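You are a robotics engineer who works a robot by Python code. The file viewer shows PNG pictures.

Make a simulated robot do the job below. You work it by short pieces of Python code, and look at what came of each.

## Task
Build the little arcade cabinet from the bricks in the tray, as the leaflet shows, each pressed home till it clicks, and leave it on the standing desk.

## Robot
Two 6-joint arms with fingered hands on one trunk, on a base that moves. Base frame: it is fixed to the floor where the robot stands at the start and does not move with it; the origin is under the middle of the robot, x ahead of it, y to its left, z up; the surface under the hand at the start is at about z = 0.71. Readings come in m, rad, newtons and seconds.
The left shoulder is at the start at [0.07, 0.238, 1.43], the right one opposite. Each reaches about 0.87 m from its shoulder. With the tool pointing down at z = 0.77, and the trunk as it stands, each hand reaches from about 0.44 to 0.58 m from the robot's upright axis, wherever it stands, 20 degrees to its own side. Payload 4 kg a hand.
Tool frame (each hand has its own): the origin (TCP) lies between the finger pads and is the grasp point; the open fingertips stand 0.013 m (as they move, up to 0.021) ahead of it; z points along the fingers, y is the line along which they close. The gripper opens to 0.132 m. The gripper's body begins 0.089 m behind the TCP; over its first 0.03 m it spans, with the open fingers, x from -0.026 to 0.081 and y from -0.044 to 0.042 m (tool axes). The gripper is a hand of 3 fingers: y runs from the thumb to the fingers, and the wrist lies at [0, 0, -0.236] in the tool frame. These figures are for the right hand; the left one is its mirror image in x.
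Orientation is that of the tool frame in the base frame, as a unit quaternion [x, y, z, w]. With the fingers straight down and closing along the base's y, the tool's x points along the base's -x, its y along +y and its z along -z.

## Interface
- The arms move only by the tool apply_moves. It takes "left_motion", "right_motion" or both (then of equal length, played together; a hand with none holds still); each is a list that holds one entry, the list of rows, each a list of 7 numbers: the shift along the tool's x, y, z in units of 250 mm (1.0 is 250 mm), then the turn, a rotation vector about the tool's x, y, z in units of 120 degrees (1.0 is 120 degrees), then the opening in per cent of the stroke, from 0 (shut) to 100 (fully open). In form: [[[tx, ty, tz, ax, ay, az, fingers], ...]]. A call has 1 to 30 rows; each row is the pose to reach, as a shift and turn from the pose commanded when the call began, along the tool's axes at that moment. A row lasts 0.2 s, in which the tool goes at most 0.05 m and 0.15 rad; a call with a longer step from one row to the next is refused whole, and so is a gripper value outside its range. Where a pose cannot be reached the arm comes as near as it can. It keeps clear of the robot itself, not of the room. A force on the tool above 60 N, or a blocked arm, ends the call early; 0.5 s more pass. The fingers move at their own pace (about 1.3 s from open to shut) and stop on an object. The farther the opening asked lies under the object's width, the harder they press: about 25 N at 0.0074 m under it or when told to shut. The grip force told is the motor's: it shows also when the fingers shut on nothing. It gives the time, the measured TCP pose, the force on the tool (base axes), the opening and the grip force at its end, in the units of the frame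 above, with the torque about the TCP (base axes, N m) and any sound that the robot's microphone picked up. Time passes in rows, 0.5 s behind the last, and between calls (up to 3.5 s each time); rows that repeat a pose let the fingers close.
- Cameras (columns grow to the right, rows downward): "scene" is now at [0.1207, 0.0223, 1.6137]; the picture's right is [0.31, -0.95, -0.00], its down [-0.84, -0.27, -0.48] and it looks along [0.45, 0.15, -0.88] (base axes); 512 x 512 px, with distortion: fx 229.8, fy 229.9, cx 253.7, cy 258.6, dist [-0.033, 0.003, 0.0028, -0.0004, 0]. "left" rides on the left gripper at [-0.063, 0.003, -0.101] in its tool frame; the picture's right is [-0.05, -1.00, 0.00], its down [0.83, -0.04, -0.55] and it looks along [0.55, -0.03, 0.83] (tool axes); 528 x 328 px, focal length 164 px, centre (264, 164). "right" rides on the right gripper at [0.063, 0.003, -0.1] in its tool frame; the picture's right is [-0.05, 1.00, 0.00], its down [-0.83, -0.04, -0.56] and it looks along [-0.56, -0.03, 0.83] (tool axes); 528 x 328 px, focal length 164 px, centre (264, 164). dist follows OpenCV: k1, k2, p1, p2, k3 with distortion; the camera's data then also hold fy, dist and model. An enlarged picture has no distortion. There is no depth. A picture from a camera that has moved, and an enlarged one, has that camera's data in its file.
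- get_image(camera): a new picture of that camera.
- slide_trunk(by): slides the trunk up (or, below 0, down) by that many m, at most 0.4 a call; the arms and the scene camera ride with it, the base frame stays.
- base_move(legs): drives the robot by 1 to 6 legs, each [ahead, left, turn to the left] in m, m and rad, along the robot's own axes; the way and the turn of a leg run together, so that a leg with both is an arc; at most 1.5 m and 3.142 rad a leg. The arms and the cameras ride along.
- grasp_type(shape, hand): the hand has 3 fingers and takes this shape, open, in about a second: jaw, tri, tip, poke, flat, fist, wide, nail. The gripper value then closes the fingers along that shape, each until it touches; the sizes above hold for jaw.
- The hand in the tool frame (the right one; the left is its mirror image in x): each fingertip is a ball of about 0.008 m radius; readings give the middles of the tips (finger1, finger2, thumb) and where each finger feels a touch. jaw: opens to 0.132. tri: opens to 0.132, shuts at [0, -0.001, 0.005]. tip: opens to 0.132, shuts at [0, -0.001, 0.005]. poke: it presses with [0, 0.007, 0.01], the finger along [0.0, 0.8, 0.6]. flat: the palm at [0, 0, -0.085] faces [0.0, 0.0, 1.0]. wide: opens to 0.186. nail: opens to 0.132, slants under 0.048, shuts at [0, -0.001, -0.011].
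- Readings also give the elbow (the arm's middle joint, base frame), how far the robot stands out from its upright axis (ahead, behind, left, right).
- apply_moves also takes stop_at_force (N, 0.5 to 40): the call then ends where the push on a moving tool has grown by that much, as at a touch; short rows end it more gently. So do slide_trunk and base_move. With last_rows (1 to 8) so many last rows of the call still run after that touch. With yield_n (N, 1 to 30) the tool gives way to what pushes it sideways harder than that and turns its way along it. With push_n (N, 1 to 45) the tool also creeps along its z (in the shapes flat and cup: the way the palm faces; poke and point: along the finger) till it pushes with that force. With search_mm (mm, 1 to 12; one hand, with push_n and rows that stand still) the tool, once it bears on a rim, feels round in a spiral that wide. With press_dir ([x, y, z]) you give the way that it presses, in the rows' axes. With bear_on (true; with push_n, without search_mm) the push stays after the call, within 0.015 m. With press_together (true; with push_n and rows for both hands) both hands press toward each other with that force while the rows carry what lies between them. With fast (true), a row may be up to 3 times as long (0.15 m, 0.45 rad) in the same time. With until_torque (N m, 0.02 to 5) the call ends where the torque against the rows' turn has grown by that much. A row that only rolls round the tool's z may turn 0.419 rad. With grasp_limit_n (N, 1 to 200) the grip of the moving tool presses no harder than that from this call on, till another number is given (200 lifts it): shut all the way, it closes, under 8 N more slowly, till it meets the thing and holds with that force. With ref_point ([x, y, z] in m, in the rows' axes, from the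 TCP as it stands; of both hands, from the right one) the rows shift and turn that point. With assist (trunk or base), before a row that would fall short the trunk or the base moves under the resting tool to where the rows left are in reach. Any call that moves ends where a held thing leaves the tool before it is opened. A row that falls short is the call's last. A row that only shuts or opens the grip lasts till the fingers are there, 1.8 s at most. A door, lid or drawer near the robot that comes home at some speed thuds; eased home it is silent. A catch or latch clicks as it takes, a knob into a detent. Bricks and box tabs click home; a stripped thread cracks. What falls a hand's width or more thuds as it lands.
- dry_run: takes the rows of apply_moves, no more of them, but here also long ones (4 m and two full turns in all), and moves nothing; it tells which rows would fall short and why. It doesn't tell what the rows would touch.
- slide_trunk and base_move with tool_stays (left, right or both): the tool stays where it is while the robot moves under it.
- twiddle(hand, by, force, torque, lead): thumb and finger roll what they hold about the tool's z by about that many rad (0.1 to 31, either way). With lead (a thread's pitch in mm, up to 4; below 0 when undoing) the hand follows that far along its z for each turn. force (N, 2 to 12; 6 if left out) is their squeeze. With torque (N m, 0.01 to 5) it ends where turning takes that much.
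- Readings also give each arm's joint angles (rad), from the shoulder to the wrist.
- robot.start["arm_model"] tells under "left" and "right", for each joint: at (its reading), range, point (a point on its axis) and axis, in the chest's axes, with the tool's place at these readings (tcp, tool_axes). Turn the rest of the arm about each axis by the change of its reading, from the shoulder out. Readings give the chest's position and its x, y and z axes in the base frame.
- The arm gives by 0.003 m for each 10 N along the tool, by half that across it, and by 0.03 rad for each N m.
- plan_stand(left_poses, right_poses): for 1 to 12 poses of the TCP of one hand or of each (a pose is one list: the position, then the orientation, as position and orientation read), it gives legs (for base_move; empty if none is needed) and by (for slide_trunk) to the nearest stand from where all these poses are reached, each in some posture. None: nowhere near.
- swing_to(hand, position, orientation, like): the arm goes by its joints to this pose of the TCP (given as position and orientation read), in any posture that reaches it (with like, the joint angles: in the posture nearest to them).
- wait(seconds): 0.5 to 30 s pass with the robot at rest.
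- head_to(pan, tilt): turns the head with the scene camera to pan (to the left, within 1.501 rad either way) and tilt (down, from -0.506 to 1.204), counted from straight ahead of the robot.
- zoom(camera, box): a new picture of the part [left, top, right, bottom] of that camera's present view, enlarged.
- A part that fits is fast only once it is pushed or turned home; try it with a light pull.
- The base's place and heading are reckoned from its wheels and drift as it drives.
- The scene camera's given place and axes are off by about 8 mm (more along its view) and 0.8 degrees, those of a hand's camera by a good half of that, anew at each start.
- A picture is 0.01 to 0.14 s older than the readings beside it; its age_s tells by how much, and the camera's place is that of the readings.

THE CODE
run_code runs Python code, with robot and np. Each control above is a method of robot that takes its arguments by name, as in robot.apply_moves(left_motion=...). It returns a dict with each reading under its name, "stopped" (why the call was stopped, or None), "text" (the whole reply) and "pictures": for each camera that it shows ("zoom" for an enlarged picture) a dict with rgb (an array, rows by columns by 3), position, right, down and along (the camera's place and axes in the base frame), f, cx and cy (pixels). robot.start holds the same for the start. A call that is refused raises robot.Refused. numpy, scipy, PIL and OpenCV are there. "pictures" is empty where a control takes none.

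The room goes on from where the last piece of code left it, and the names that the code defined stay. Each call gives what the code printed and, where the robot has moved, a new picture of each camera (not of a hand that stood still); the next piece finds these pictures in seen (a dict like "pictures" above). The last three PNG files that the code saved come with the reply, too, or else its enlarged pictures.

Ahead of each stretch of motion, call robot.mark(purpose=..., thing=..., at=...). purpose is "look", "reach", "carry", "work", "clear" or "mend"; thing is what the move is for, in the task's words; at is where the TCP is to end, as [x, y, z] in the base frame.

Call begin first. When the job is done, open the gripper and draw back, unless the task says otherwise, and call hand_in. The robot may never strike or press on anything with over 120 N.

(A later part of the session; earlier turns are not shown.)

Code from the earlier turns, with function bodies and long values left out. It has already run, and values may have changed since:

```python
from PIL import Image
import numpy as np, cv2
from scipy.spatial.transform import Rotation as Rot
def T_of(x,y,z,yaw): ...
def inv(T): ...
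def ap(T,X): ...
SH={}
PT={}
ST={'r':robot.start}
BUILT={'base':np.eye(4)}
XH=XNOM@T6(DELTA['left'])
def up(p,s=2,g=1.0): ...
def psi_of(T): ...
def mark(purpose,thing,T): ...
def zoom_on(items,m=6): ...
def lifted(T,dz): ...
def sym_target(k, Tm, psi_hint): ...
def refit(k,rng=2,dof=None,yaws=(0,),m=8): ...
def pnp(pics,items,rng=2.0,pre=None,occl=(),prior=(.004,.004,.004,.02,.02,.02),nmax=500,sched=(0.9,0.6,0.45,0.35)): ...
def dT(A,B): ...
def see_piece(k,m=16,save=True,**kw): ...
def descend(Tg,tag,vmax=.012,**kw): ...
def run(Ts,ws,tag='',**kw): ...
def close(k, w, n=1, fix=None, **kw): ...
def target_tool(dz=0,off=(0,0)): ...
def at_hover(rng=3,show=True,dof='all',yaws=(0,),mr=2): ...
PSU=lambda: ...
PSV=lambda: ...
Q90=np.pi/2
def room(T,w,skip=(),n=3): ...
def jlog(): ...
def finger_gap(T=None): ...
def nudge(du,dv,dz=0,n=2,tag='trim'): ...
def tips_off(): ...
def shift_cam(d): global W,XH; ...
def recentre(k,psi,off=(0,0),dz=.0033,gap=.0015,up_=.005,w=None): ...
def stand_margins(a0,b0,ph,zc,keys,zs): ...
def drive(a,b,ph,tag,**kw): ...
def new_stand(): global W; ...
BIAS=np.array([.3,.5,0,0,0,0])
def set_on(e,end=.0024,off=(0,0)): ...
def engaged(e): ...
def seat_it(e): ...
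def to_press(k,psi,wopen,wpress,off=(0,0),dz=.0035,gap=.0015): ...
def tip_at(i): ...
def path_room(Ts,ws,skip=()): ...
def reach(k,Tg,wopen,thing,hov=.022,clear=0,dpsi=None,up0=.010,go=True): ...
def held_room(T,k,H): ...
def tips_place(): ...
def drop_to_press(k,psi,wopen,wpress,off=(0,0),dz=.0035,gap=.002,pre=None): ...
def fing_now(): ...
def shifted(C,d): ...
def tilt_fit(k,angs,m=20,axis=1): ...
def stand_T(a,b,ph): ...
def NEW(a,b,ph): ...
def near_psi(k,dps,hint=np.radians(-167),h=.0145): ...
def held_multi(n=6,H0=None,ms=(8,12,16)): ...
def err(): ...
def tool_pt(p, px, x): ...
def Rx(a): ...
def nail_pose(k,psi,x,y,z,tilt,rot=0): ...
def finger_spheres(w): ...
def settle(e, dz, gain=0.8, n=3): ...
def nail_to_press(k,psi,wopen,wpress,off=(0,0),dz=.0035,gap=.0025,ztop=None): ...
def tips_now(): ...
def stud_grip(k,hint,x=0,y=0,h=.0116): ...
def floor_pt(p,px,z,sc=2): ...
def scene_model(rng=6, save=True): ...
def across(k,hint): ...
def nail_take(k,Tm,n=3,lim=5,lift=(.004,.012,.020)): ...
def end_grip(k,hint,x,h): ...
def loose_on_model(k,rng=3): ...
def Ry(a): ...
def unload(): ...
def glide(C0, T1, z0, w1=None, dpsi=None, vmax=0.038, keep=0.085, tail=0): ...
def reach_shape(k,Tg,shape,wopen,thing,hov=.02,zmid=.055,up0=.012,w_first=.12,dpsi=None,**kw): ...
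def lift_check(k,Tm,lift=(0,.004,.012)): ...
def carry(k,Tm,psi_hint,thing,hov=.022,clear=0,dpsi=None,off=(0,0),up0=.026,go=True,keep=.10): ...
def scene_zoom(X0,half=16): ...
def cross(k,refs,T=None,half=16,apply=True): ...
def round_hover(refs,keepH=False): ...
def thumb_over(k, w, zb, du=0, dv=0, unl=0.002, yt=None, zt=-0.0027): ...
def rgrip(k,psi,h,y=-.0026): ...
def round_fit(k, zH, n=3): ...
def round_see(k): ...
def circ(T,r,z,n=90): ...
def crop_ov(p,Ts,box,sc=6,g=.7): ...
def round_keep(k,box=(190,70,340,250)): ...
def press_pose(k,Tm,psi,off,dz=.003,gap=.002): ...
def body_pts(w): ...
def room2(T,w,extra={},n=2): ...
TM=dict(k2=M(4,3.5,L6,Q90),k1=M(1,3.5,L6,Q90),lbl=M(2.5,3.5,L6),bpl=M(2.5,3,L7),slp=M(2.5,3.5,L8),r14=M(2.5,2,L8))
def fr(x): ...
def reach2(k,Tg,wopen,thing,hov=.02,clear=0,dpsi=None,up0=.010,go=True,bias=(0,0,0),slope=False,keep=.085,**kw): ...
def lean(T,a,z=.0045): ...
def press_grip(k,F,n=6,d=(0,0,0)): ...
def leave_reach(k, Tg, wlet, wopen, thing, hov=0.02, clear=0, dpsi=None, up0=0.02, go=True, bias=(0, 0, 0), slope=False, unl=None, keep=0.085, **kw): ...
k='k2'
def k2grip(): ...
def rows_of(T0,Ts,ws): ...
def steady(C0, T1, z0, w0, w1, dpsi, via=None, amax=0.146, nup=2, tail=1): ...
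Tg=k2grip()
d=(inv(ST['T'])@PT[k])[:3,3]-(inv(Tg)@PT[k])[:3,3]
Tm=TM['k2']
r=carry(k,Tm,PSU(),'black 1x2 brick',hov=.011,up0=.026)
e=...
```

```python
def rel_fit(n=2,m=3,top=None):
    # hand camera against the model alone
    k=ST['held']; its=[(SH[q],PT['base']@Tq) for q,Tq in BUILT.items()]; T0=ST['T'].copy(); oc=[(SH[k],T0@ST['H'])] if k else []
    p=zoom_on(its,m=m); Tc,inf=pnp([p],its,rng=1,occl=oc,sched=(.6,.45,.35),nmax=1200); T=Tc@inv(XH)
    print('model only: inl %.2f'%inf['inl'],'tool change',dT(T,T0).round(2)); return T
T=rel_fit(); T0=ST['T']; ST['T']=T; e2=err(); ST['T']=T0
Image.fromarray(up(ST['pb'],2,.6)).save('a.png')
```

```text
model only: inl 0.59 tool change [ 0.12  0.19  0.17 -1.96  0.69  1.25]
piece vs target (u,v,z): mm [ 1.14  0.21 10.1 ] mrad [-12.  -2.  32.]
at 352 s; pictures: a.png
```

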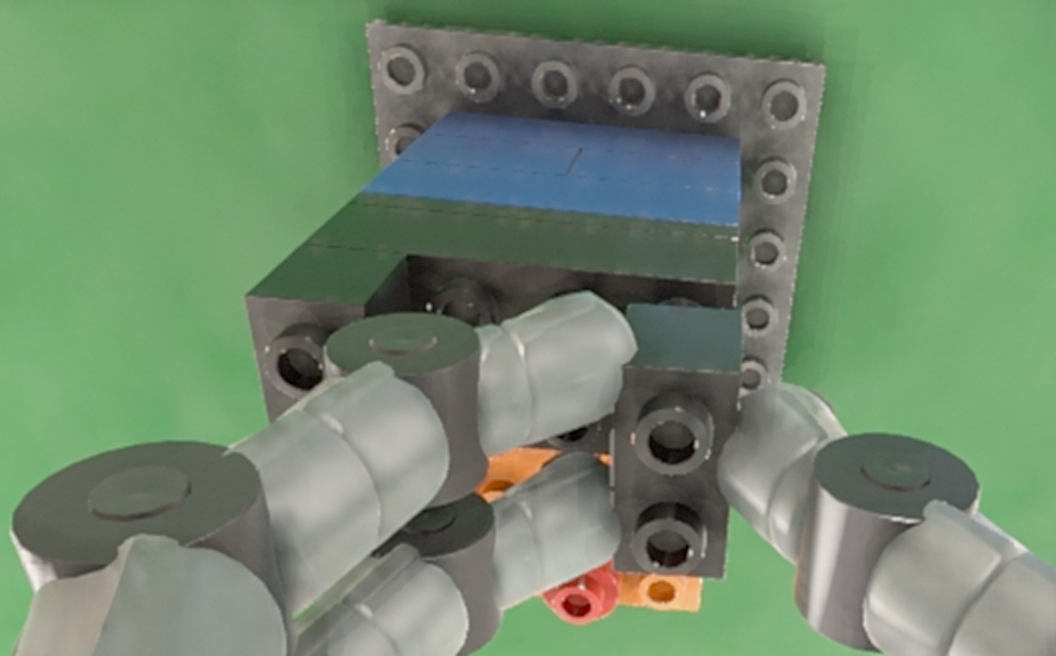

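```python
print(fr(room(target_tool(-.001),.024,n=3)))
e=(e+e2)/2; e[3:]*=1.1
r=settle(e,.0056,.55,n=3); e=at_hover()
```

```text
[('kbr', 2.3), ('k1', 7.0), ('kpl', 21.5)]
time: 353.3 | position: [0.5242, 0.0134, 0.8288] | orientation: [-0.104, 0.994, 0.026, -0.006] | ft_force: [0.0, -1.0, -0.9] | wrist_torque: [0.02, -0.02, 0.0] | gripper_width: 0.0117 | grasp_force: 25.2 | fingertips: [[-0.0117, 0.0129, 0.0045], [0.0123, 0.0123, 0.0047], [0.0004, -0.0141, 0.0032]] | touch: [[-0.011, 0.008, 0.0047], [0.0107, 0.0075, 0.0049], [0.0004, -0.0076, 0.0044]] | joint angles: [-0.206, 0.162, 0.0, 1.962, 0.106, -1.759, 1.63] | left joints allow a turn about the tool's z of: [4.538, -1.222] | stops so far: 1, the hardest at 63 N
look: n 1091 inl 0.64 tool [0.515 0.017 0.827] vs plan mm [-0.81  0.5  -0.92] mrad [-3.   4.1  5.5] vs read [-2.4  0.3  0.3]
model moved mm [-0.03  0.02  0.  ] deg 0.00 inl 0.59
   actual - commanded [-0.8  0.5 -0.9 -3.   4.1  5.5]
held k2 in tool mm [ 2.03 -0.72 19.45] change [-0.01  0.02  0.09] mrad [-0. -2. -1.] up [0.001 0.   ] inl 0.87 sd [0.23 0.04 0.34 7.39 5.59 3.67]
model moved mm [0.01 0.02 0.  ] deg -0.02 inl 0.59
piece vs target (u,v,z): mm [ 1.19 -0.11  4.9 ] mrad [-1. -0.  1.]
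at 353 s; pictures: scene, left, a.png
```

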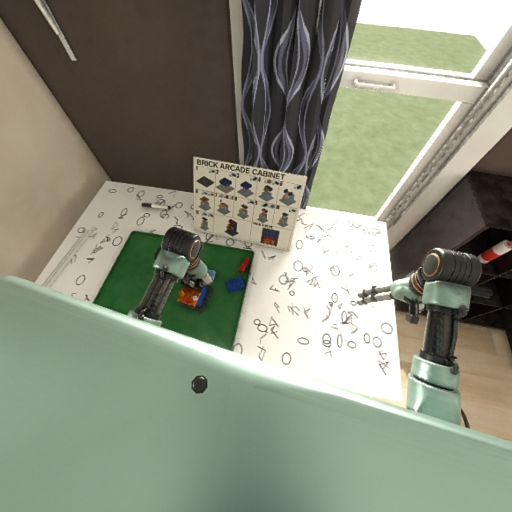

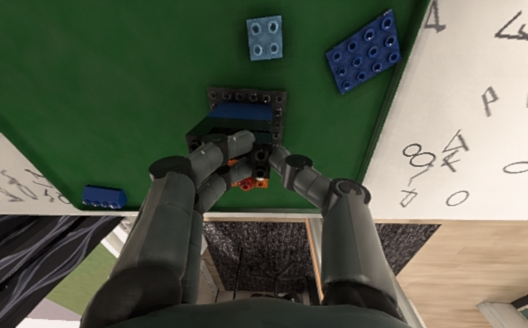

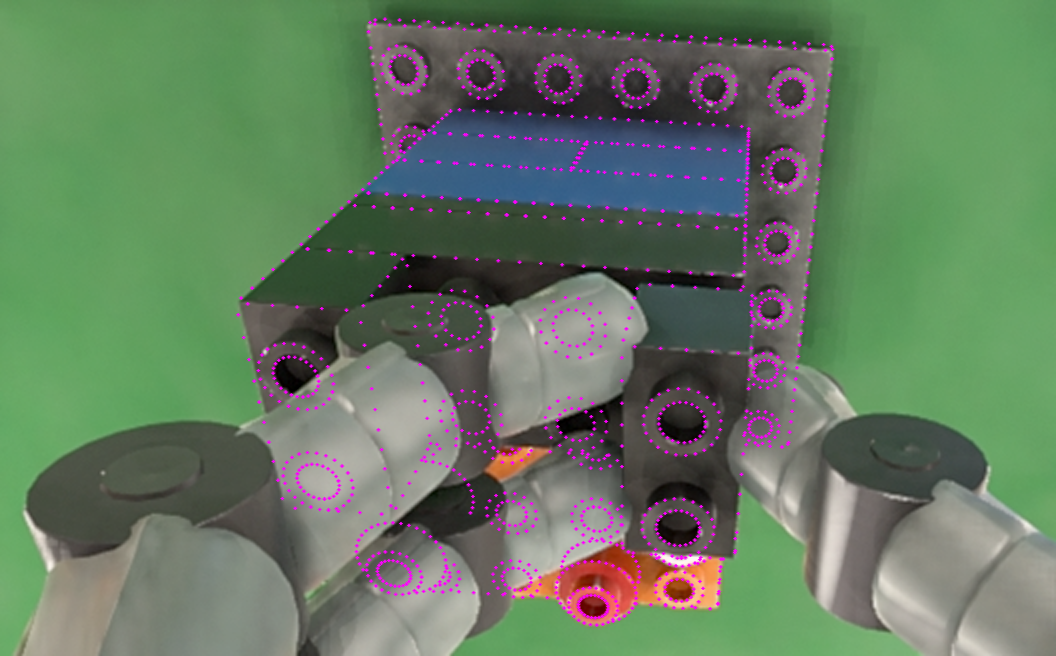

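```python
mark('work',ST['thing'],target_tool(0))
C1=shifted(ST['C'],(-.0009,.0001,0)); r=run([lifted(C1,-.0002),lifted(C1,-.0009),lifted(C1,-.0018)],[0.]*3,'slide '+k); e=at_hover(); print(engaged(e))
```

```text
time: 354.0 | position: [0.5223, 0.0143, 0.8281] | orientation: [-0.104, 0.994, 0.026, -0.005] | ft_force: [0.2, 0.4, 0.2] | wrist_torque: [0.04, -0.05, -0.01] | gripper_width: 0.0117 | grasp_force: 24.9 | fingertips: [[-0.0117, 0.0129, 0.0045], [0.0123, 0.0123, 0.0047], [0.0004, -0.0141, 0.0032]] | touch: [[-0.0115, 0.008, 0.0051], [0.0109, 0.0082, 0.005], [0.0003, -0.0079, 0.0039]] | joint angles: [-0.206, 0.168, 0.0, 1.958, 0.113, -1.756, 1.632] | left joints allow a turn about the tool's z of: [4.538, -1.222] | stops so far: 1, the hardest at 63 N
look: n 1115 inl 0.65 tool [0.515 0.019 0.826] vs plan mm [-0.65  1.1   0.25] mrad [-4.   3.5  5.7] vs read [-1.9  0.4 -0.2]
model moved mm [0.01 0.05 0.  ] deg -0.02 inl 0.59
look: n 1118 inl 0.65 tool [0.515 0.019 0.826] vs plan mm [-0.    0.06  0.02] mrad [-0.2 -0.1 -0.2] vs read [-1.9  0.5 -0.2]
   actual - commanded [-0.6  1.2  0.3 -4.2  3.4  5.5]
held k2 in tool mm [ 2.05 -0.61 19.45] change [ 0.02  0.11 -0.  ] mrad [-5.  1. -1.] up [ 0.002 -0.003] inl 0.90 sd [0.24 0.03 0.35 7.53 5.71 3.06]
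model moved mm [-0.02  0.03  0.  ] deg -0.01 inl 0.60
piece vs target (u,v,z): mm [-0.34  0.31  4.29] mrad [-1.  3.  3.]
False
at 354 s; pictures: scene, a.png
```

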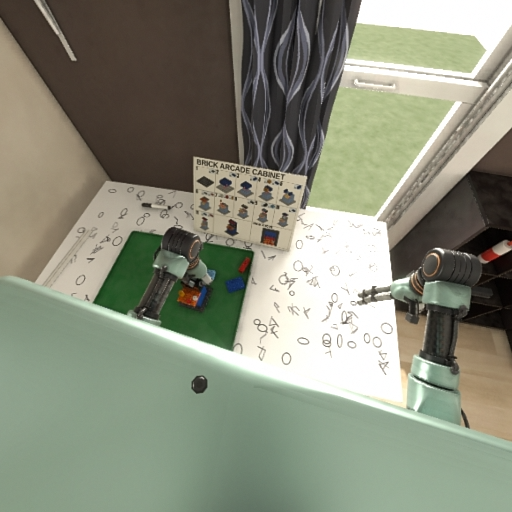

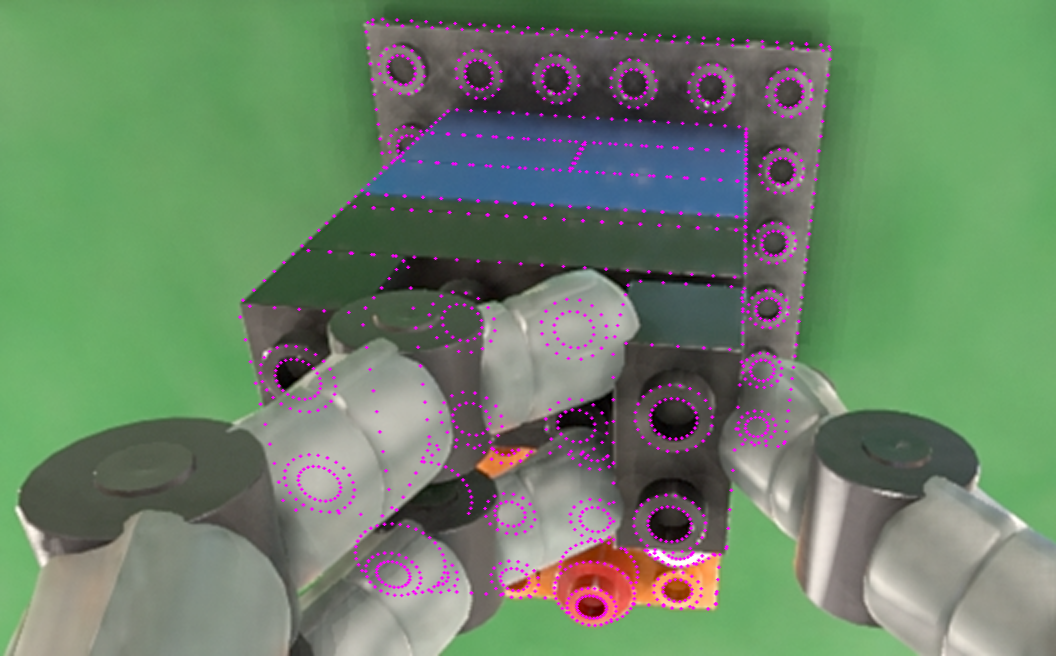

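```python
r=press_grip(k,12,n=6,d=(.0001,-.0002,0)); e=at_hover()
```

```text
time: 355.4 | position: [0.5226, 0.0141, 0.8234] | orientation: [-0.103, 0.994, 0.028, -0.004] | ft_force: [-1.5, -1.0, 10.5] | mean force: [-0.68, -0.9, 8.32] | wrist_torque: [0.02, 0.04, 0.02] | gripper_width: 0.0121 | grasp_force: 25.3 | fingertips: [[-0.0117, 0.0129, 0.0045], [0.0123, 0.0123, 0.0047], [0.0004, -0.0141, 0.0032]] | touch: [[-0.0119, 0.0088, 0.0052], [0.0106, 0.0083, 0.0047], [-0.0001, -0.0082, 0.0031]] | joint angles: [-0.206, 0.164, 0.0, 1.939, 0.106, -1.733, 1.628] | left joints allow a turn about the tool's z of: [4.538, -1.396] | heard: click | stops so far: 1, the hardest at 63 N
look: n 1127 inl 0.60 tool [0.515 0.019 0.821] vs plan mm [-0.84  0.9  -0.04] mrad [-1.8  0.5  8.3] vs read [-1.4  1.  -0.3]
model moved mm [ 0.05 -0.08 -0.  ] deg 0.29 inl 0.59
look: n 1134 inl 0.62 tool [0.515 0.019 0.821] vs plan mm [ 0.03 -0.16  0.02] mrad [ 1.7 -0.3 -0.3] vs read [-1.3  0.8 -0.3]
   actual - commanded [-1.   0.5  6.1  3.3 -1.6 10.9]
held k2 in tool mm [ 2.41 -0.47 18.73] change [ 0.36  0.13 -0.72] mrad [-2. 11.  3.] up [ 0.008 -0.005] inl 0.88 sd [0.34 0.04 0.47 7.3  8.03 3.51]
model moved mm [ 0.04 -0.    0.  ] deg 0.03 inl 0.58
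piece vs target (u,v,z): mm [-0.32 -0.17 -0.27] mrad [-7.  7. -4.]
at 355 s; pictures: scene, left, a.png
```

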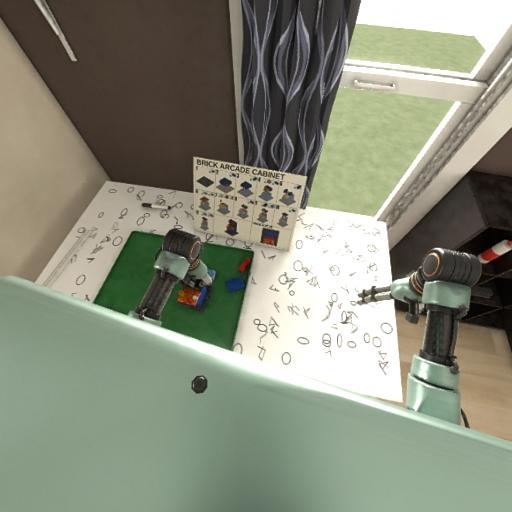

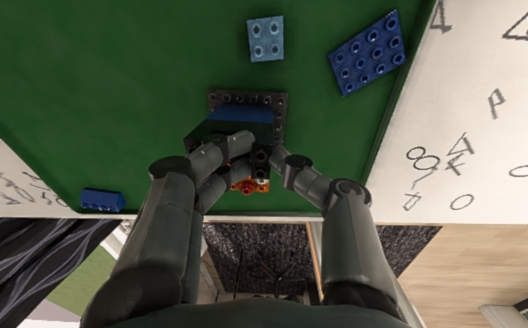

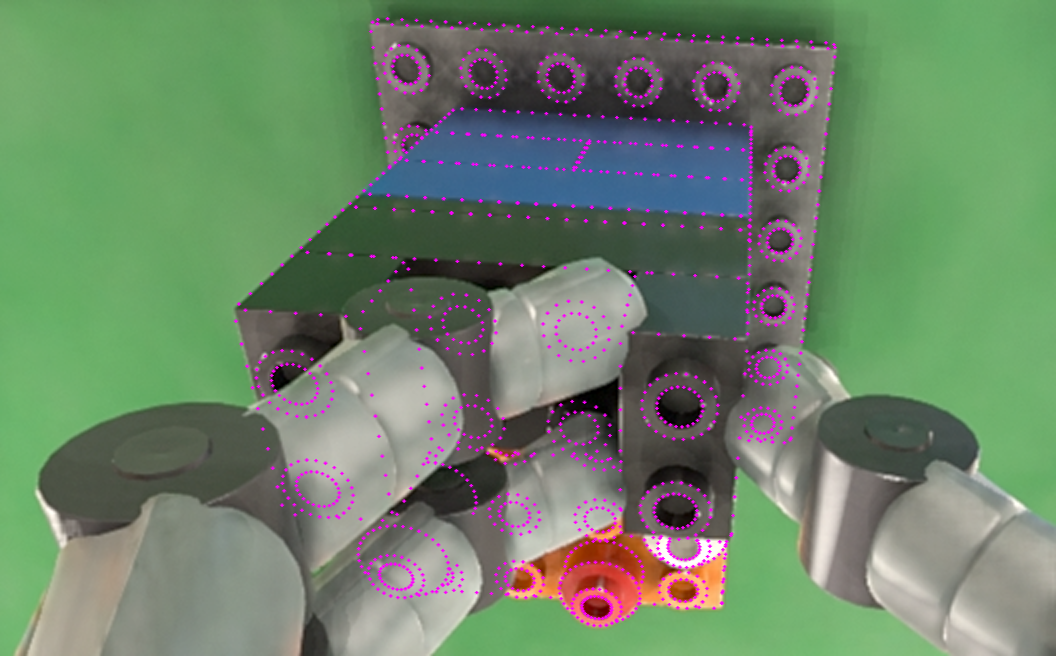

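```python
BUILT['k2']=ST['Tm'].copy()
k='lbl'; T,inf,p=refit(k,m=10,rng=4,yaws=(0,-5,5))
if inf['inl']>.5: PT[k]=T
def lgrip(): return lean(near_psi('lbl',(0,Q90,np.pi,-Q90),np.radians(18),h=.017),-.03)
Tg=lgrip(); print(np.degrees(psi_of(Tg)))
r=leave_reach(k,Tg,.023,.042,'light-blue 2x2 brick',hov=.018,bias=(-1,.5,0),up0=.022)
if r is not None: see_piece(k,m=16); print('want',((inv(lifted(Tg,.018))@PT[k])[:3,3]*1000).round(2), ST['D'])
```

```text
lbl moved mm [-1.98  0.01  0.  ] deg 2.67 inl 0.94
20.546236114011087
rows 3 7 least room on the way ('lbl', 11.7) body ('k1', 35.1) every row is in reach room at the grip [('base', 25.5), ('bpl', 28.2), ('b5', 35.0)]
time: 359.0 | position: [0.5962, 0.0343, 0.7575] | orientation: [-0.176, 0.984, 0.015, -0.003] | ft_force: [0.0, 0.1, 1.0] | wrist_torque: [0.01, 0.0, -0.02] | gripper_width: 0.042 | grasp_force: 0.0 | fingertips: [[-0.0123, 0.0288, 0.0048], [0.0123, 0.0288, 0.0047], [-0.0006, -0.03, 0.0032]] | joint angles: [0.035, 0.131, 0.0, 1.492, 0.101, -1.529, 1.716] | left joints allow a turn about the tool's z of: [4.712, -1.222] | stops so far: 1, the hardest at 63 N
look: n 963 inl 0.76 tool [0.588 0.04  0.755] vs plan mm [-1.97  0.65  2.7 ] mrad [ 4.  -1.4  6.3] vs read [-1.4  0.3 -0.2]
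   actual - commanded [-2.   0.6  2.7  4.  -1.4  6.3]
lbl moved mm [ 0.03 -0.09  0.  ] deg 0.03 inl 0.94
   in tool mm [-1.19 -1.49 42.38]
want [ 0.01 -1.15 39.68] [-1.974  0.649  2.7    4.049 -1.417  6.282]
at 359 s; pictures: scene, left, a.png
```

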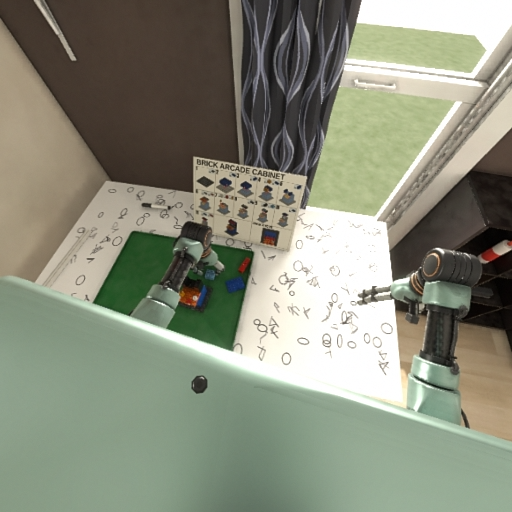

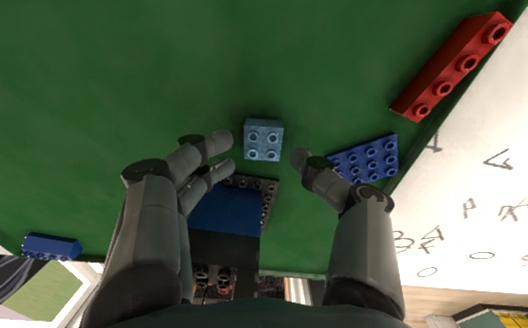

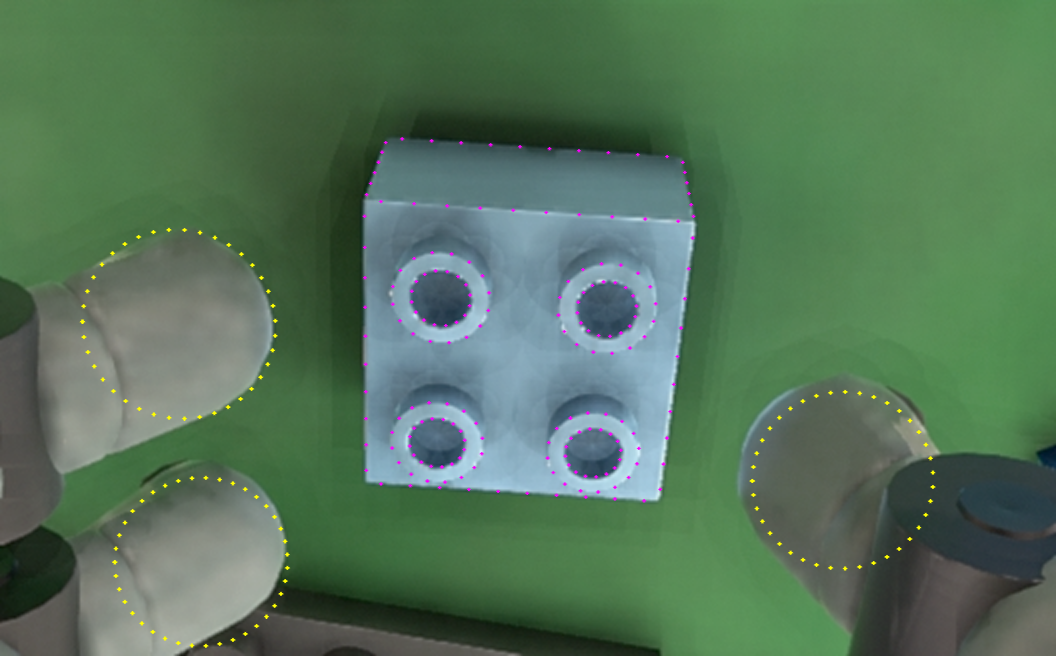

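```python
Tg=lgrip(); ST['D'][:3]=BIAS[:3]+(ST['D'][:3]-BIAS[:3])*np.array([.6,.8,.35])
r=descend(Tg,'down '+k,vmax=.010); see_piece(k); d=(inv(ST['T'])@PT[k])[:3,3]-(inv(Tg)@PT[k])[:3,3]; print(d*1000)
print((ap(inv(PT[k])@ST['T'],np.array(r['left_fingertips']))*1000).round(1))
```

```text
time: 359.7 | position: [0.5975, 0.034, 0.7372] | orientation: [-0.176, 0.984, 0.015, -0.003] | ft_force: [-0.6, -0.8, 0.0] | wrist_torque: [0.0, -0.01, 0.03] | gripper_width: 0.042 | grasp_force: 0.1 | fingertips: [[-0.0123, 0.0288, 0.0048], [0.0123, 0.0288, 0.0047], [-0.0006, -0.03, 0.0032]] | joint angles: [0.051, 0.124, 0.0, 1.412, 0.094, -1.464, 1.707] | left joints allow a turn about the tool's z of: [4.712, -1.222] | stops so far: 1, the hardest at 63 N
look: n 824 inl 0.81 tool [0.59  0.04  0.736] vs plan mm [-0.72  0.69  2.21] mrad [ 7.4 -3.7 12.1] vs read [-1.4  0.9  0.6]
   actual - commanded [-0.7  0.7  2.2  7.4 -3.7 12.1]
lbl moved mm [-0.01 -0.07  0.  ] deg 0.01 inl 0.95
   in tool mm [ 0.45 -0.62 22.96]
[ 0.42  -0.039  1.267]
[[-28.9  12.5  19.1]
 [-28.7 -12.1  19.2]
 [ 30.    1.2  18.8]]
at 360 s; pictures: scene, left, a.png
```

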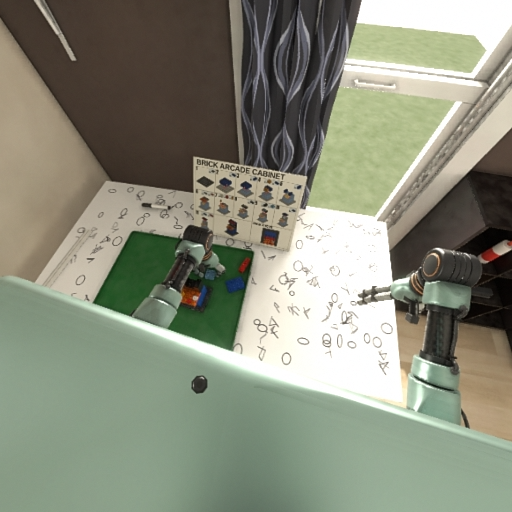

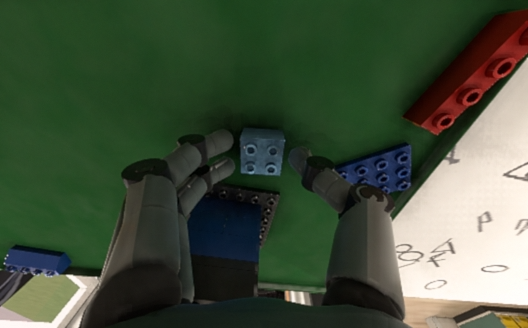

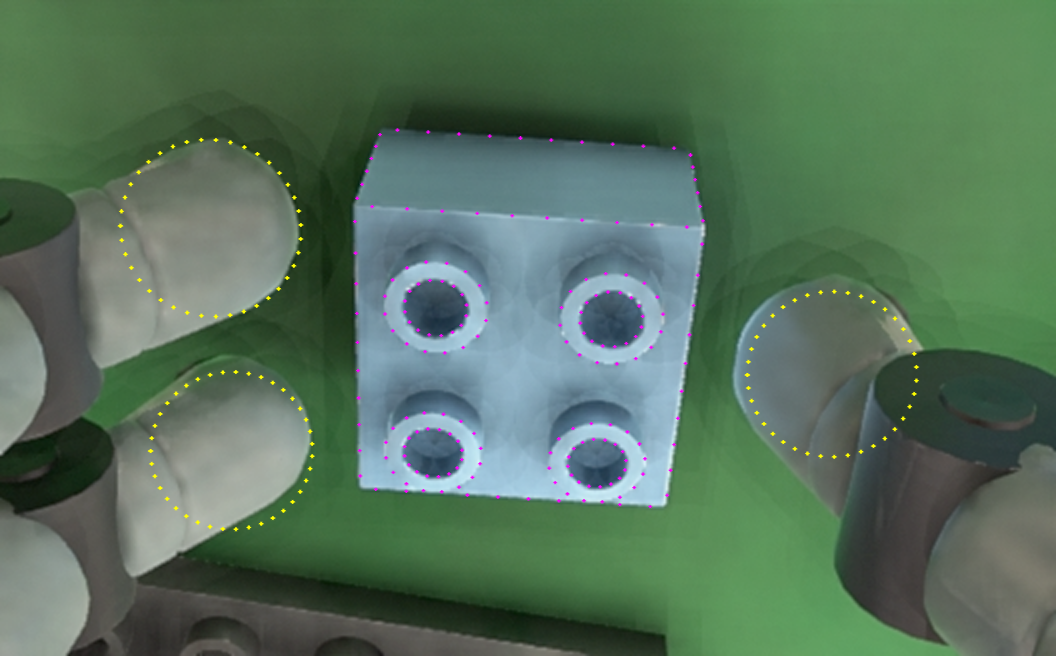

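```python
r=close(k,.012,n=2,fix=lifted(ST['T'],-.0018),grasp_limit_n=8); print((ap(inv(ST['H']),np.array(ST['r']['left_fingertips']))*1000).round(1))
```

```text
time: 360.9 | position: [0.5986, 0.0342, 0.7354] | orientation: [-0.176, 0.984, 0.015, -0.003] | ft_force: [-0.5, 0.7, 0.2] | mean force: [-0.04, -0.21, 0.35] | wrist_torque: [-0.01, 0.03, -0.01] | gripper_width: 0.028 | grasp_force: 7.9 | fingertips: [[-0.0118, 0.0218, 0.0057], [0.0119, 0.0213, 0.0059], [-0.0009, -0.0231, 0.0047]] | touch: [[-0.012, 0.0166, 0.0049], [0.0117, 0.0154, 0.0045], [0.0001, -0.0162, 0.0042]] | joint angles: [0.054, 0.122, 0.0, 1.398, 0.094, -1.456, 1.705] | left joints allow a turn about the tool's z of: [4.712, -1.222] | stops so far: 1, the hardest at 63 N
look: n 592 inl 0.82 tool [0.59  0.041 0.733] vs plan mm [ 0.47  0.48 -1.13] mrad [ 1.2  1.3 -1.4] vs read [-1.4  0.4 -0.1]
   actual - commanded [-0.3  1.2  1.1  8.6 -2.4 10.7]
held lbl in tool mm [ 0.53 -0.68 19.06] change [-0.5   0.16 -0.95] mrad [  0. -11. -15.] up [-0.01  -0.004] inl 0.94 sd [0.02 0.1  0.16 3.38 4.22 2.64]
[[-21.9  12.7  14. ]
 [-21.6 -11.   14. ]
 [ 22.9   1.3  13.6]]
at 361 s; pictures: scene, left, a.png
```

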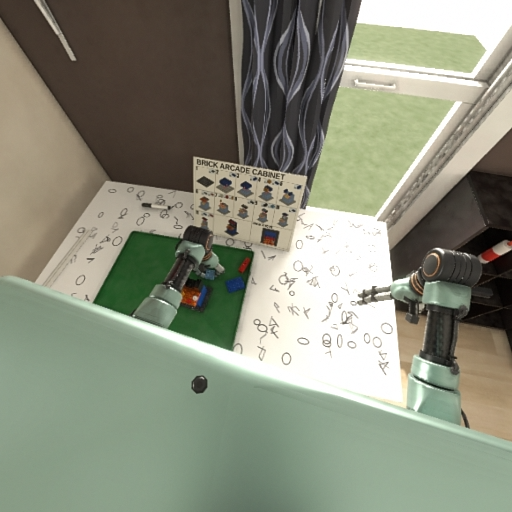

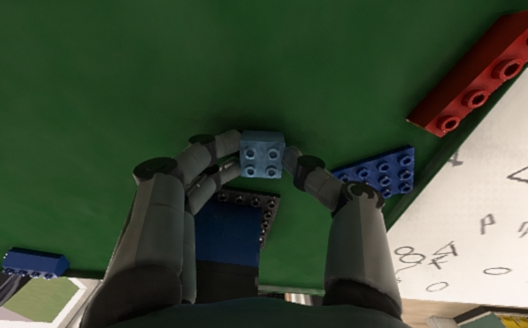

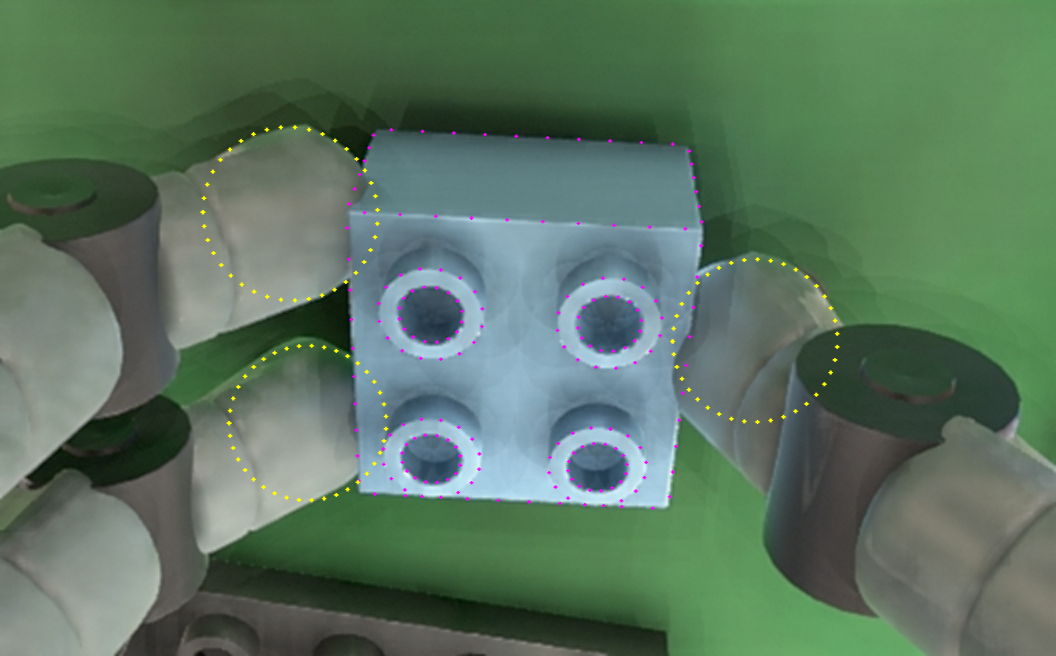

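```python
def rolled(Tm,du,dv,dz,th):
    T=Tm.copy(); T[:3,:3]=Rot.from_rotvec([0,th,0]).as_matrix()@Tm[:3,:3]; T[:3,3]+=[du,dv,dz]; return T
Tm=sym_target(k,TM['lbl'],PSV()); Tr=rolled(Tm,-.0012,0,.0235,.08)
r=carry(k,Tr,PSV(),'light-blue 2x2 brick',hov=.0015,up0=.026)
ST['Tm']=Tm
if r is not None: e=at_hover(mr=3,yaws=(0,-1.5,1.5))
```

```text
rows 22 least room: fingers ('k2', 11.5) piece ('k2', 2.7) psi -78
time: 365.6 | position: [0.5156, 0.0351, 0.8486] | orientation: [0.626, 0.779, 0.039, -0.025] | ft_force: [0.2, -0.2, 0.0] | wrist_torque: [-0.06, -0.01, 0.0] | gripper_width: 0.0275 | grasp_force: 8.1 | fingertips: [[-0.0118, 0.0218, 0.0057], [0.0119, 0.0213, 0.0059], [-0.0009, -0.0231, 0.0047]] | touch: [[-0.0116, 0.0168, 0.0052], [0.0109, 0.0151, 0.0053], [0.0002, -0.0158, 0.004]] | joint angles: [-0.239, 0.258, 0.0, 2.037, 0.164, -1.763, 0.113] | left joints allow a turn about the tool's z of: [2.967, -2.793] | stops so far: 1, the hardest at 63 N
look: n 913 inl 0.67 tool [0.508 0.041 0.846] vs plan mm [-0.86  1.58  0.33] mrad [0.1 1.2 9.9] vs read [-1.7  1.1  0.1]
model moved mm [-0.    0.02  0.  ] deg 0.02 inl 0.63
look: n 909 inl 0.67 tool [0.508 0.041 0.846] vs plan mm [0.01 0.01 0.02] mrad [0.  0.  0.2] vs read [-1.7  1.1  0.1]
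   actual - commanded [-0.9  1.6  0.4  0.1  1.2 10.1]
held lbl in tool mm [ 0.49 -0.51 19.27] change [-0.04  0.17  0.21] mrad [-6. -4.  2.] up [ 0.014 -0.075] inl 0.90 sd [0.02 0.11 0.16 3.09 4.15 2.6 ]
model moved mm [0.02 0.02 0.  ] deg -0.01 inl 0.64
piece vs target (u,v,z): mm [-1.    0.22 24.84] mrad [ 4. 76.  8.]
at 366 s; pictures: scene, left, a.png
```

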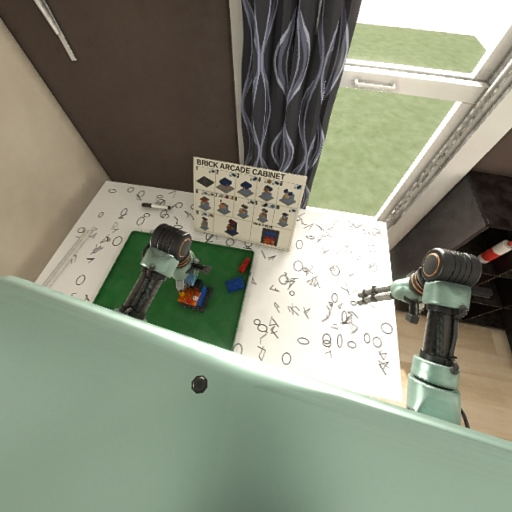

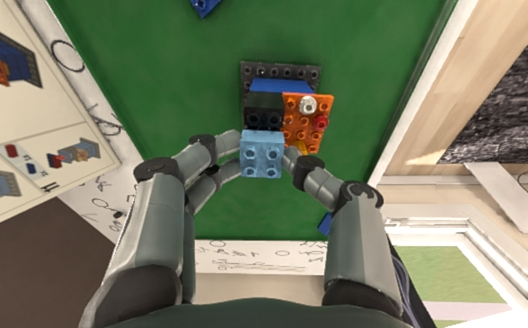

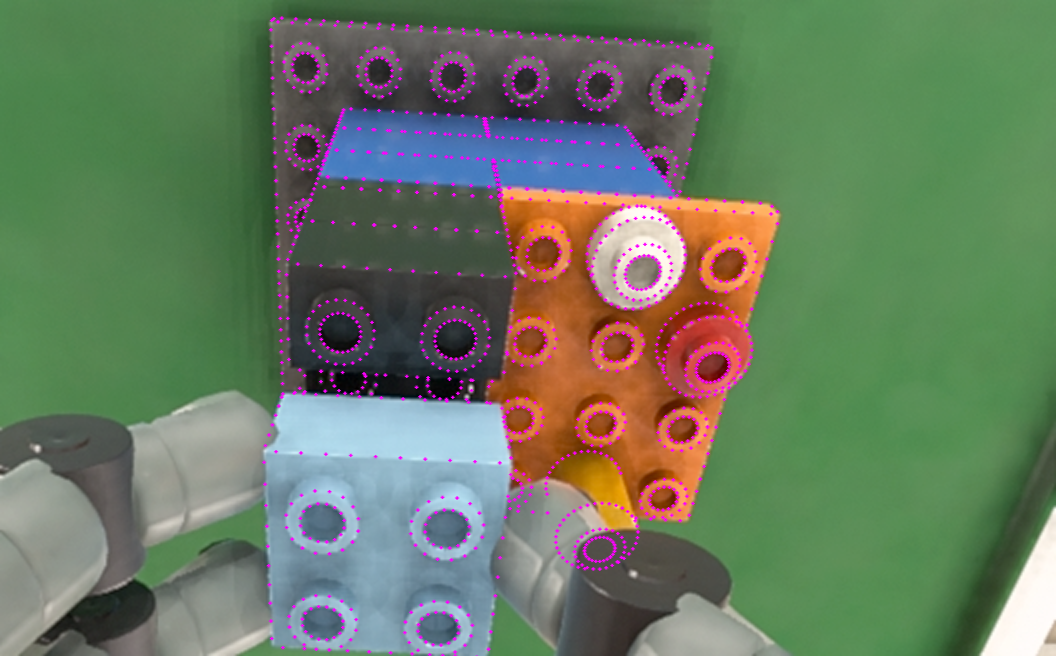

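```python
def moved(d,rv=(0,0,0),C=None):
    # the command that shifts the held piece by d and turns it by rv (model axes) about its underside's middle
    Rm=PT['base'][:3,:3]; C1=(ST['C'] if C is None else C).copy(); piv=(ST['T']@ST['H'])[:3,3]; Rr=Rot.from_rotvec(Rm@np.array(rv,float)).as_matrix()
    C1[:3,:3]=Rr@C1[:3,:3]; C1[:3,3]+=(Rr-np.eye(3))@(ST['T'][:3,3]-piv)+Rm@np.array(d,float); return C1
mark('work',ST['thing'],target_tool(0))
dz=.0192-e[2]
Ts=[moved((0,0,dz*s),(-.003,0,-.007)) for s in (.4,.8,1)]; r=run(Ts,[ST['w']]*3,'dip '+k); e=at_hover()
```

```text
time: 366.5 | position: [0.5159, 0.0363, 0.8432] | orientation: [0.63, 0.775, 0.039, -0.025] | ft_force: [-0.2, 0.1, 0.9] | wrist_torque: [0.0, 0.01, -0.01] | gripper_width: 0.0275 | grasp_force: 7.5 | fingertips: [[-0.0118, 0.0218, 0.0057], [0.0119, 0.0213, 0.0059], [-0.0009, -0.0231, 0.0047]] | touch: [[-0.0127, 0.0161, 0.0048], [0.0105, 0.0152, 0.0045], [0.0001, -0.0162, 0.0039]] | joint angles: [-0.241, 0.251, 0.0, 2.019, 0.157, -1.744, 0.099] | left joints allow a turn about the tool's z of: [2.967, -2.793] | stops so far: 1, the hardest at 63 N
look: n 909 inl 0.66 tool [0.508 0.041 0.84 ] vs plan mm [-0.97  1.24 -0.31] mrad [ 0.6 -1.8  8.2] vs read [-2.2  0.5 -0.9]
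model moved mm [-0.   -0.03  0.  ] deg 0.00 inl 0.62
   actual - commanded [-1.   1.2 -0.3  0.6 -1.8  8.2]
held lbl in tool mm [ 0.49 -0.5  19.28] change [0.   0.01 0.01] mrad [ 0. -0.  0.] up [ 0.013 -0.075] inl 0.91 sd [0.02 0.11 0.16 3.31 3.95 2.5 ]
model moved mm [-0.02  0.03  0.  ] deg 0.01 inl 0.64
piece vs target (u,v,z): mm [-0.68  0.12 18.53] mrad [ 4. 76. -1.]
at 367 s; pictures: scene, left, a.png
```

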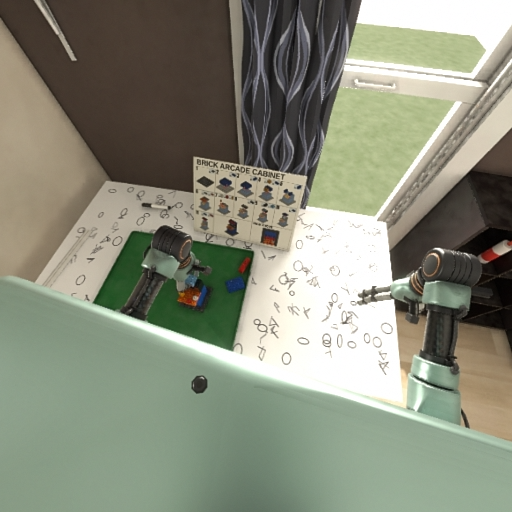

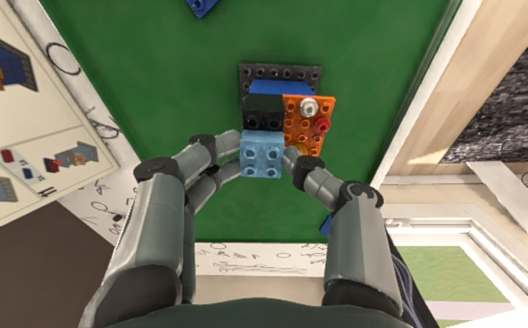

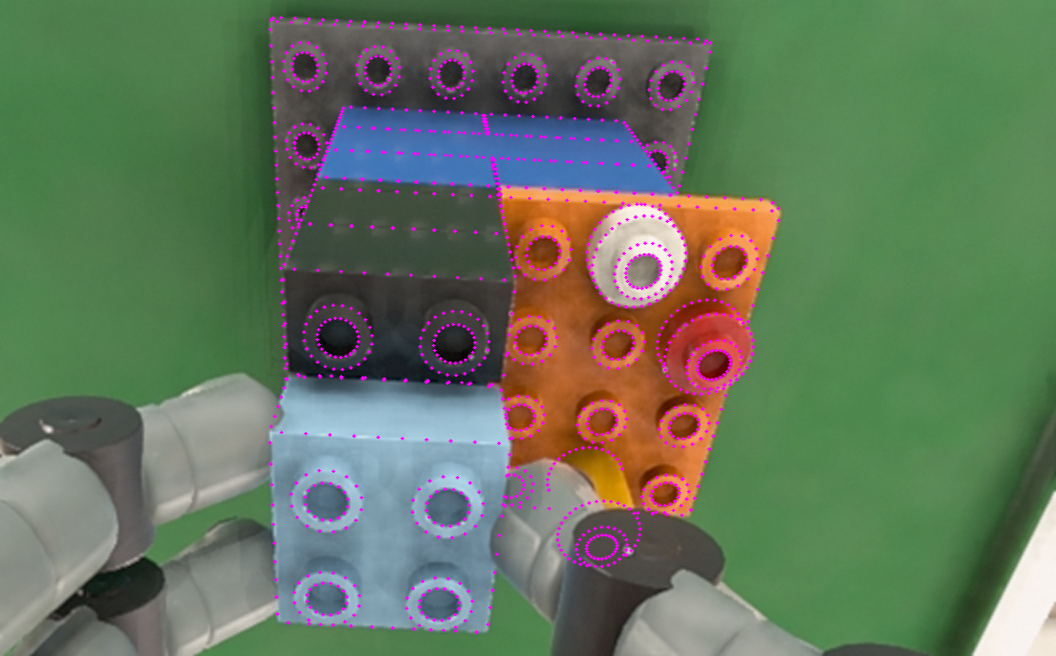

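```python
seq=[(.0008,0,0),(.0009,-.0006,0),(.0009,-.0018,-.01),(.0008,-.0032,-.035),(.0007,-.005,-.06),(.0007,-.0068,-.075)]
Ts=[moved((du,0,dz),(0,th,0)) for du,dz,th in seq]; r=run(Ts,[ST['w']]*len(Ts),'insert '+k,stop_at_force=3.5); e=at_hover()
```

```text
time: 368.0 | position: [0.5164, 0.0351, 0.8358] | orientation: [0.63, 0.777, 0.017, 0.002] | ft_force: [0.3, 0.7, 0.0] | wrist_torque: [0.0, -0.02, -0.02] | gripper_width: 0.0275 | grasp_force: 7.7 | fingertips: [[-0.0118, 0.0218, 0.0057], [0.0119, 0.0213, 0.0059], [-0.0009, -0.0231, 0.0047]] | touch: [[-0.0122, 0.0161, 0.0046], [0.0108, 0.0157, 0.0044], [0.0, -0.016, 0.0045]] | joint angles: [-0.248, 0.321, 0.0, 1.995, 0.293, -1.7, 0.136] | left joints allow a turn about the tool's z of: [3.142, -2.793] | stops so far: 1, the hardest at 63 N
look: n 874 inl 0.63 tool [0.507 0.041 0.834] vs plan mm [-2.64  2.11  0.62] mrad [ 1.7 -0.1  7.8] vs read [-2.9  1.8  0.2]
model moved mm [0.04 0.02 0.  ] deg -0.03 inl 0.63
look: n 874 inl 0.63 tool [0.507 0.041 0.834] vs plan mm [0.04 0.01 0.  ] mrad [-0.  -0.1 -0.6] vs read [-2.8  1.8  0.2]
   actual - commanded [-1.3  1.4 -0.4  7.3  3.3  8. ]
held lbl in tool mm [ 0.54 -0.49 19.28] change [ 0.06  0.01 -0.  ] mrad [-1.  2.  1.] up [ 0.001 -0.01 ] inl 0.83 sd [0.02 0.14 0.2  3.94 4.85 2.7 ]
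model moved mm [ 0.05 -0.01  0.  ] deg -0.04 inl 0.67
piece vs target (u,v,z): mm [-0.23 -0.51 12.22] mrad [ 2.  9. -1.]
at 368 s; pictures: scene, left, a.png
```

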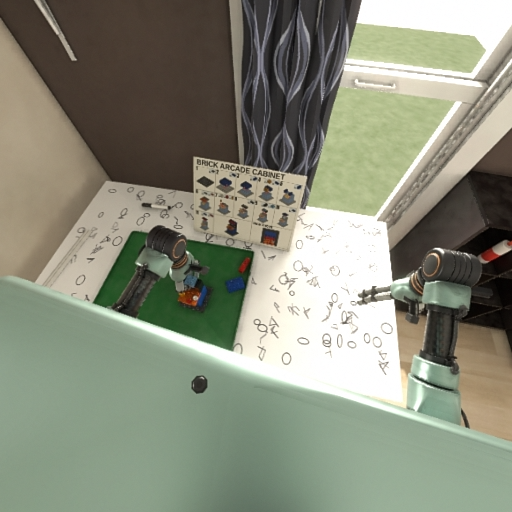

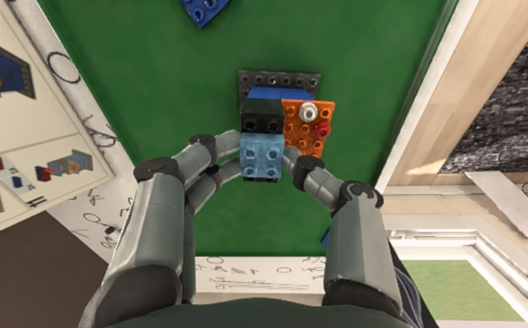

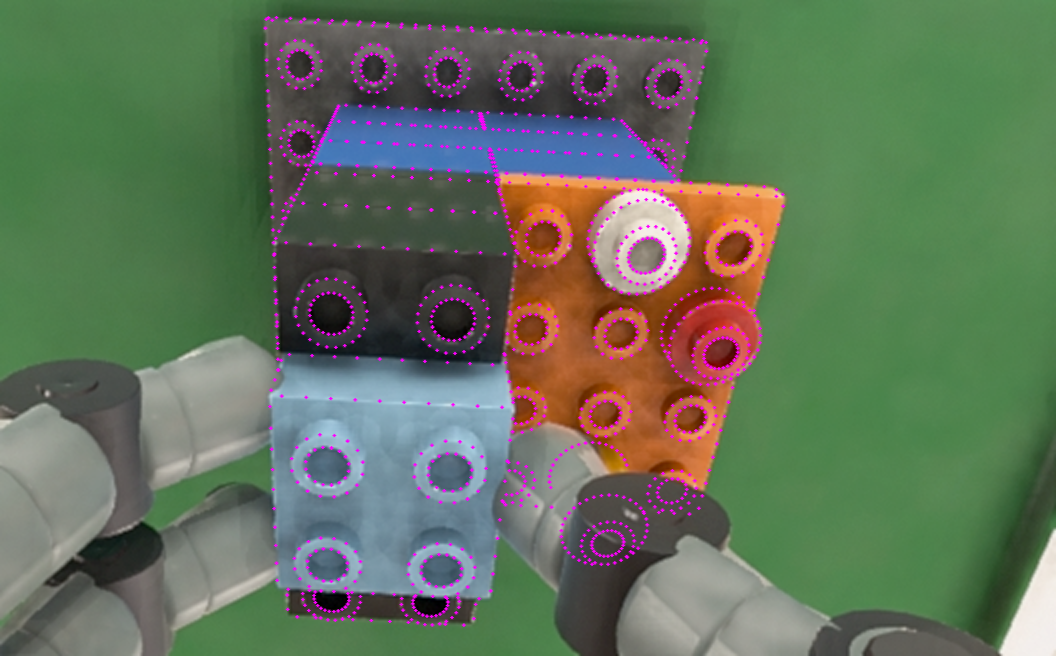

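```python
seq=[(.0002,0,0),(.0003,-.001,-.004),(.0003,-.003,-.007),(.0003,-.005,-.007),(.0003,-.0068,-.007)]
Ts=[moved((0,dv,dz),(0,th,0)) for dv,dz,th in seq]; r=run(Ts,[ST['w']]*len(Ts),'sink '+k,grasp_limit_n=2); e=at_hover(); tips_place()
```

```text
time: 369.3 | position: [0.5164, 0.0365, 0.8303] | orientation: [0.629, 0.777, 0.013, 0.006] | ft_force: [0.7, 0.3, -0.5] | wrist_torque: [-0.02, 0.02, -0.01] | gripper_width: 0.0281 | grasp_force: 1.7 | fingertips: [[-0.0118, 0.0218, 0.0057], [0.0113, 0.0212, 0.0062], [0.0005, -0.024, 0.0031]] | touch: [[-0.0117, 0.015, 0.0058], [0.0101, 0.0154, 0.0052], [-0.0004, -0.0155, 0.0042]] | joint angles: [-0.251, 0.328, 0.0, 1.977, 0.309, -1.676, 0.134] | left joints allow a turn about the tool's z of: [3.142, -2.793] | stops so far: 1, the hardest at 63 N
look: n 889 inl 0.64 tool [0.507 0.041 0.828] vs plan mm [-1.59  1.28  0.46] mrad [ 4.2 -0.2  2.9] vs read [-2.9 -0.  -0.4]
model moved mm [0.01 0.02 0.  ] deg 0.02 inl 0.62
look: n 889 inl 0.62 tool [0.507 0.041 0.828] vs plan mm [0.01 0.02 0.01] mrad [0.1 0.2 0.6] vs read [-2.8 -0.  -0.4]
   actual - commanded [-1.6  1.3  0.5  4.2 -0.   3.5]
held lbl in tool mm [ 0.6  -0.65 19.44] change [ 0.05 -0.16  0.17] mrad [-7. 11. -5.] up [-0.009 -0.012] inl 0.87 sd [0.02 0.13 0.19 4.01 4.94 2.57]
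model moved mm [-0.01  0.04  0.  ] deg 0.02 inl 0.66
piece vs target (u,v,z): mm [-0.14 -0.62  6.11] mrad [12. 10. -1.]
tips from the place [[12.7, 21.2, 20.5], [-10.4, 20.9, 20.2], [-0.2, -24.5, 21.7]]
at 369 s; pictures: scene, left, a.png
```

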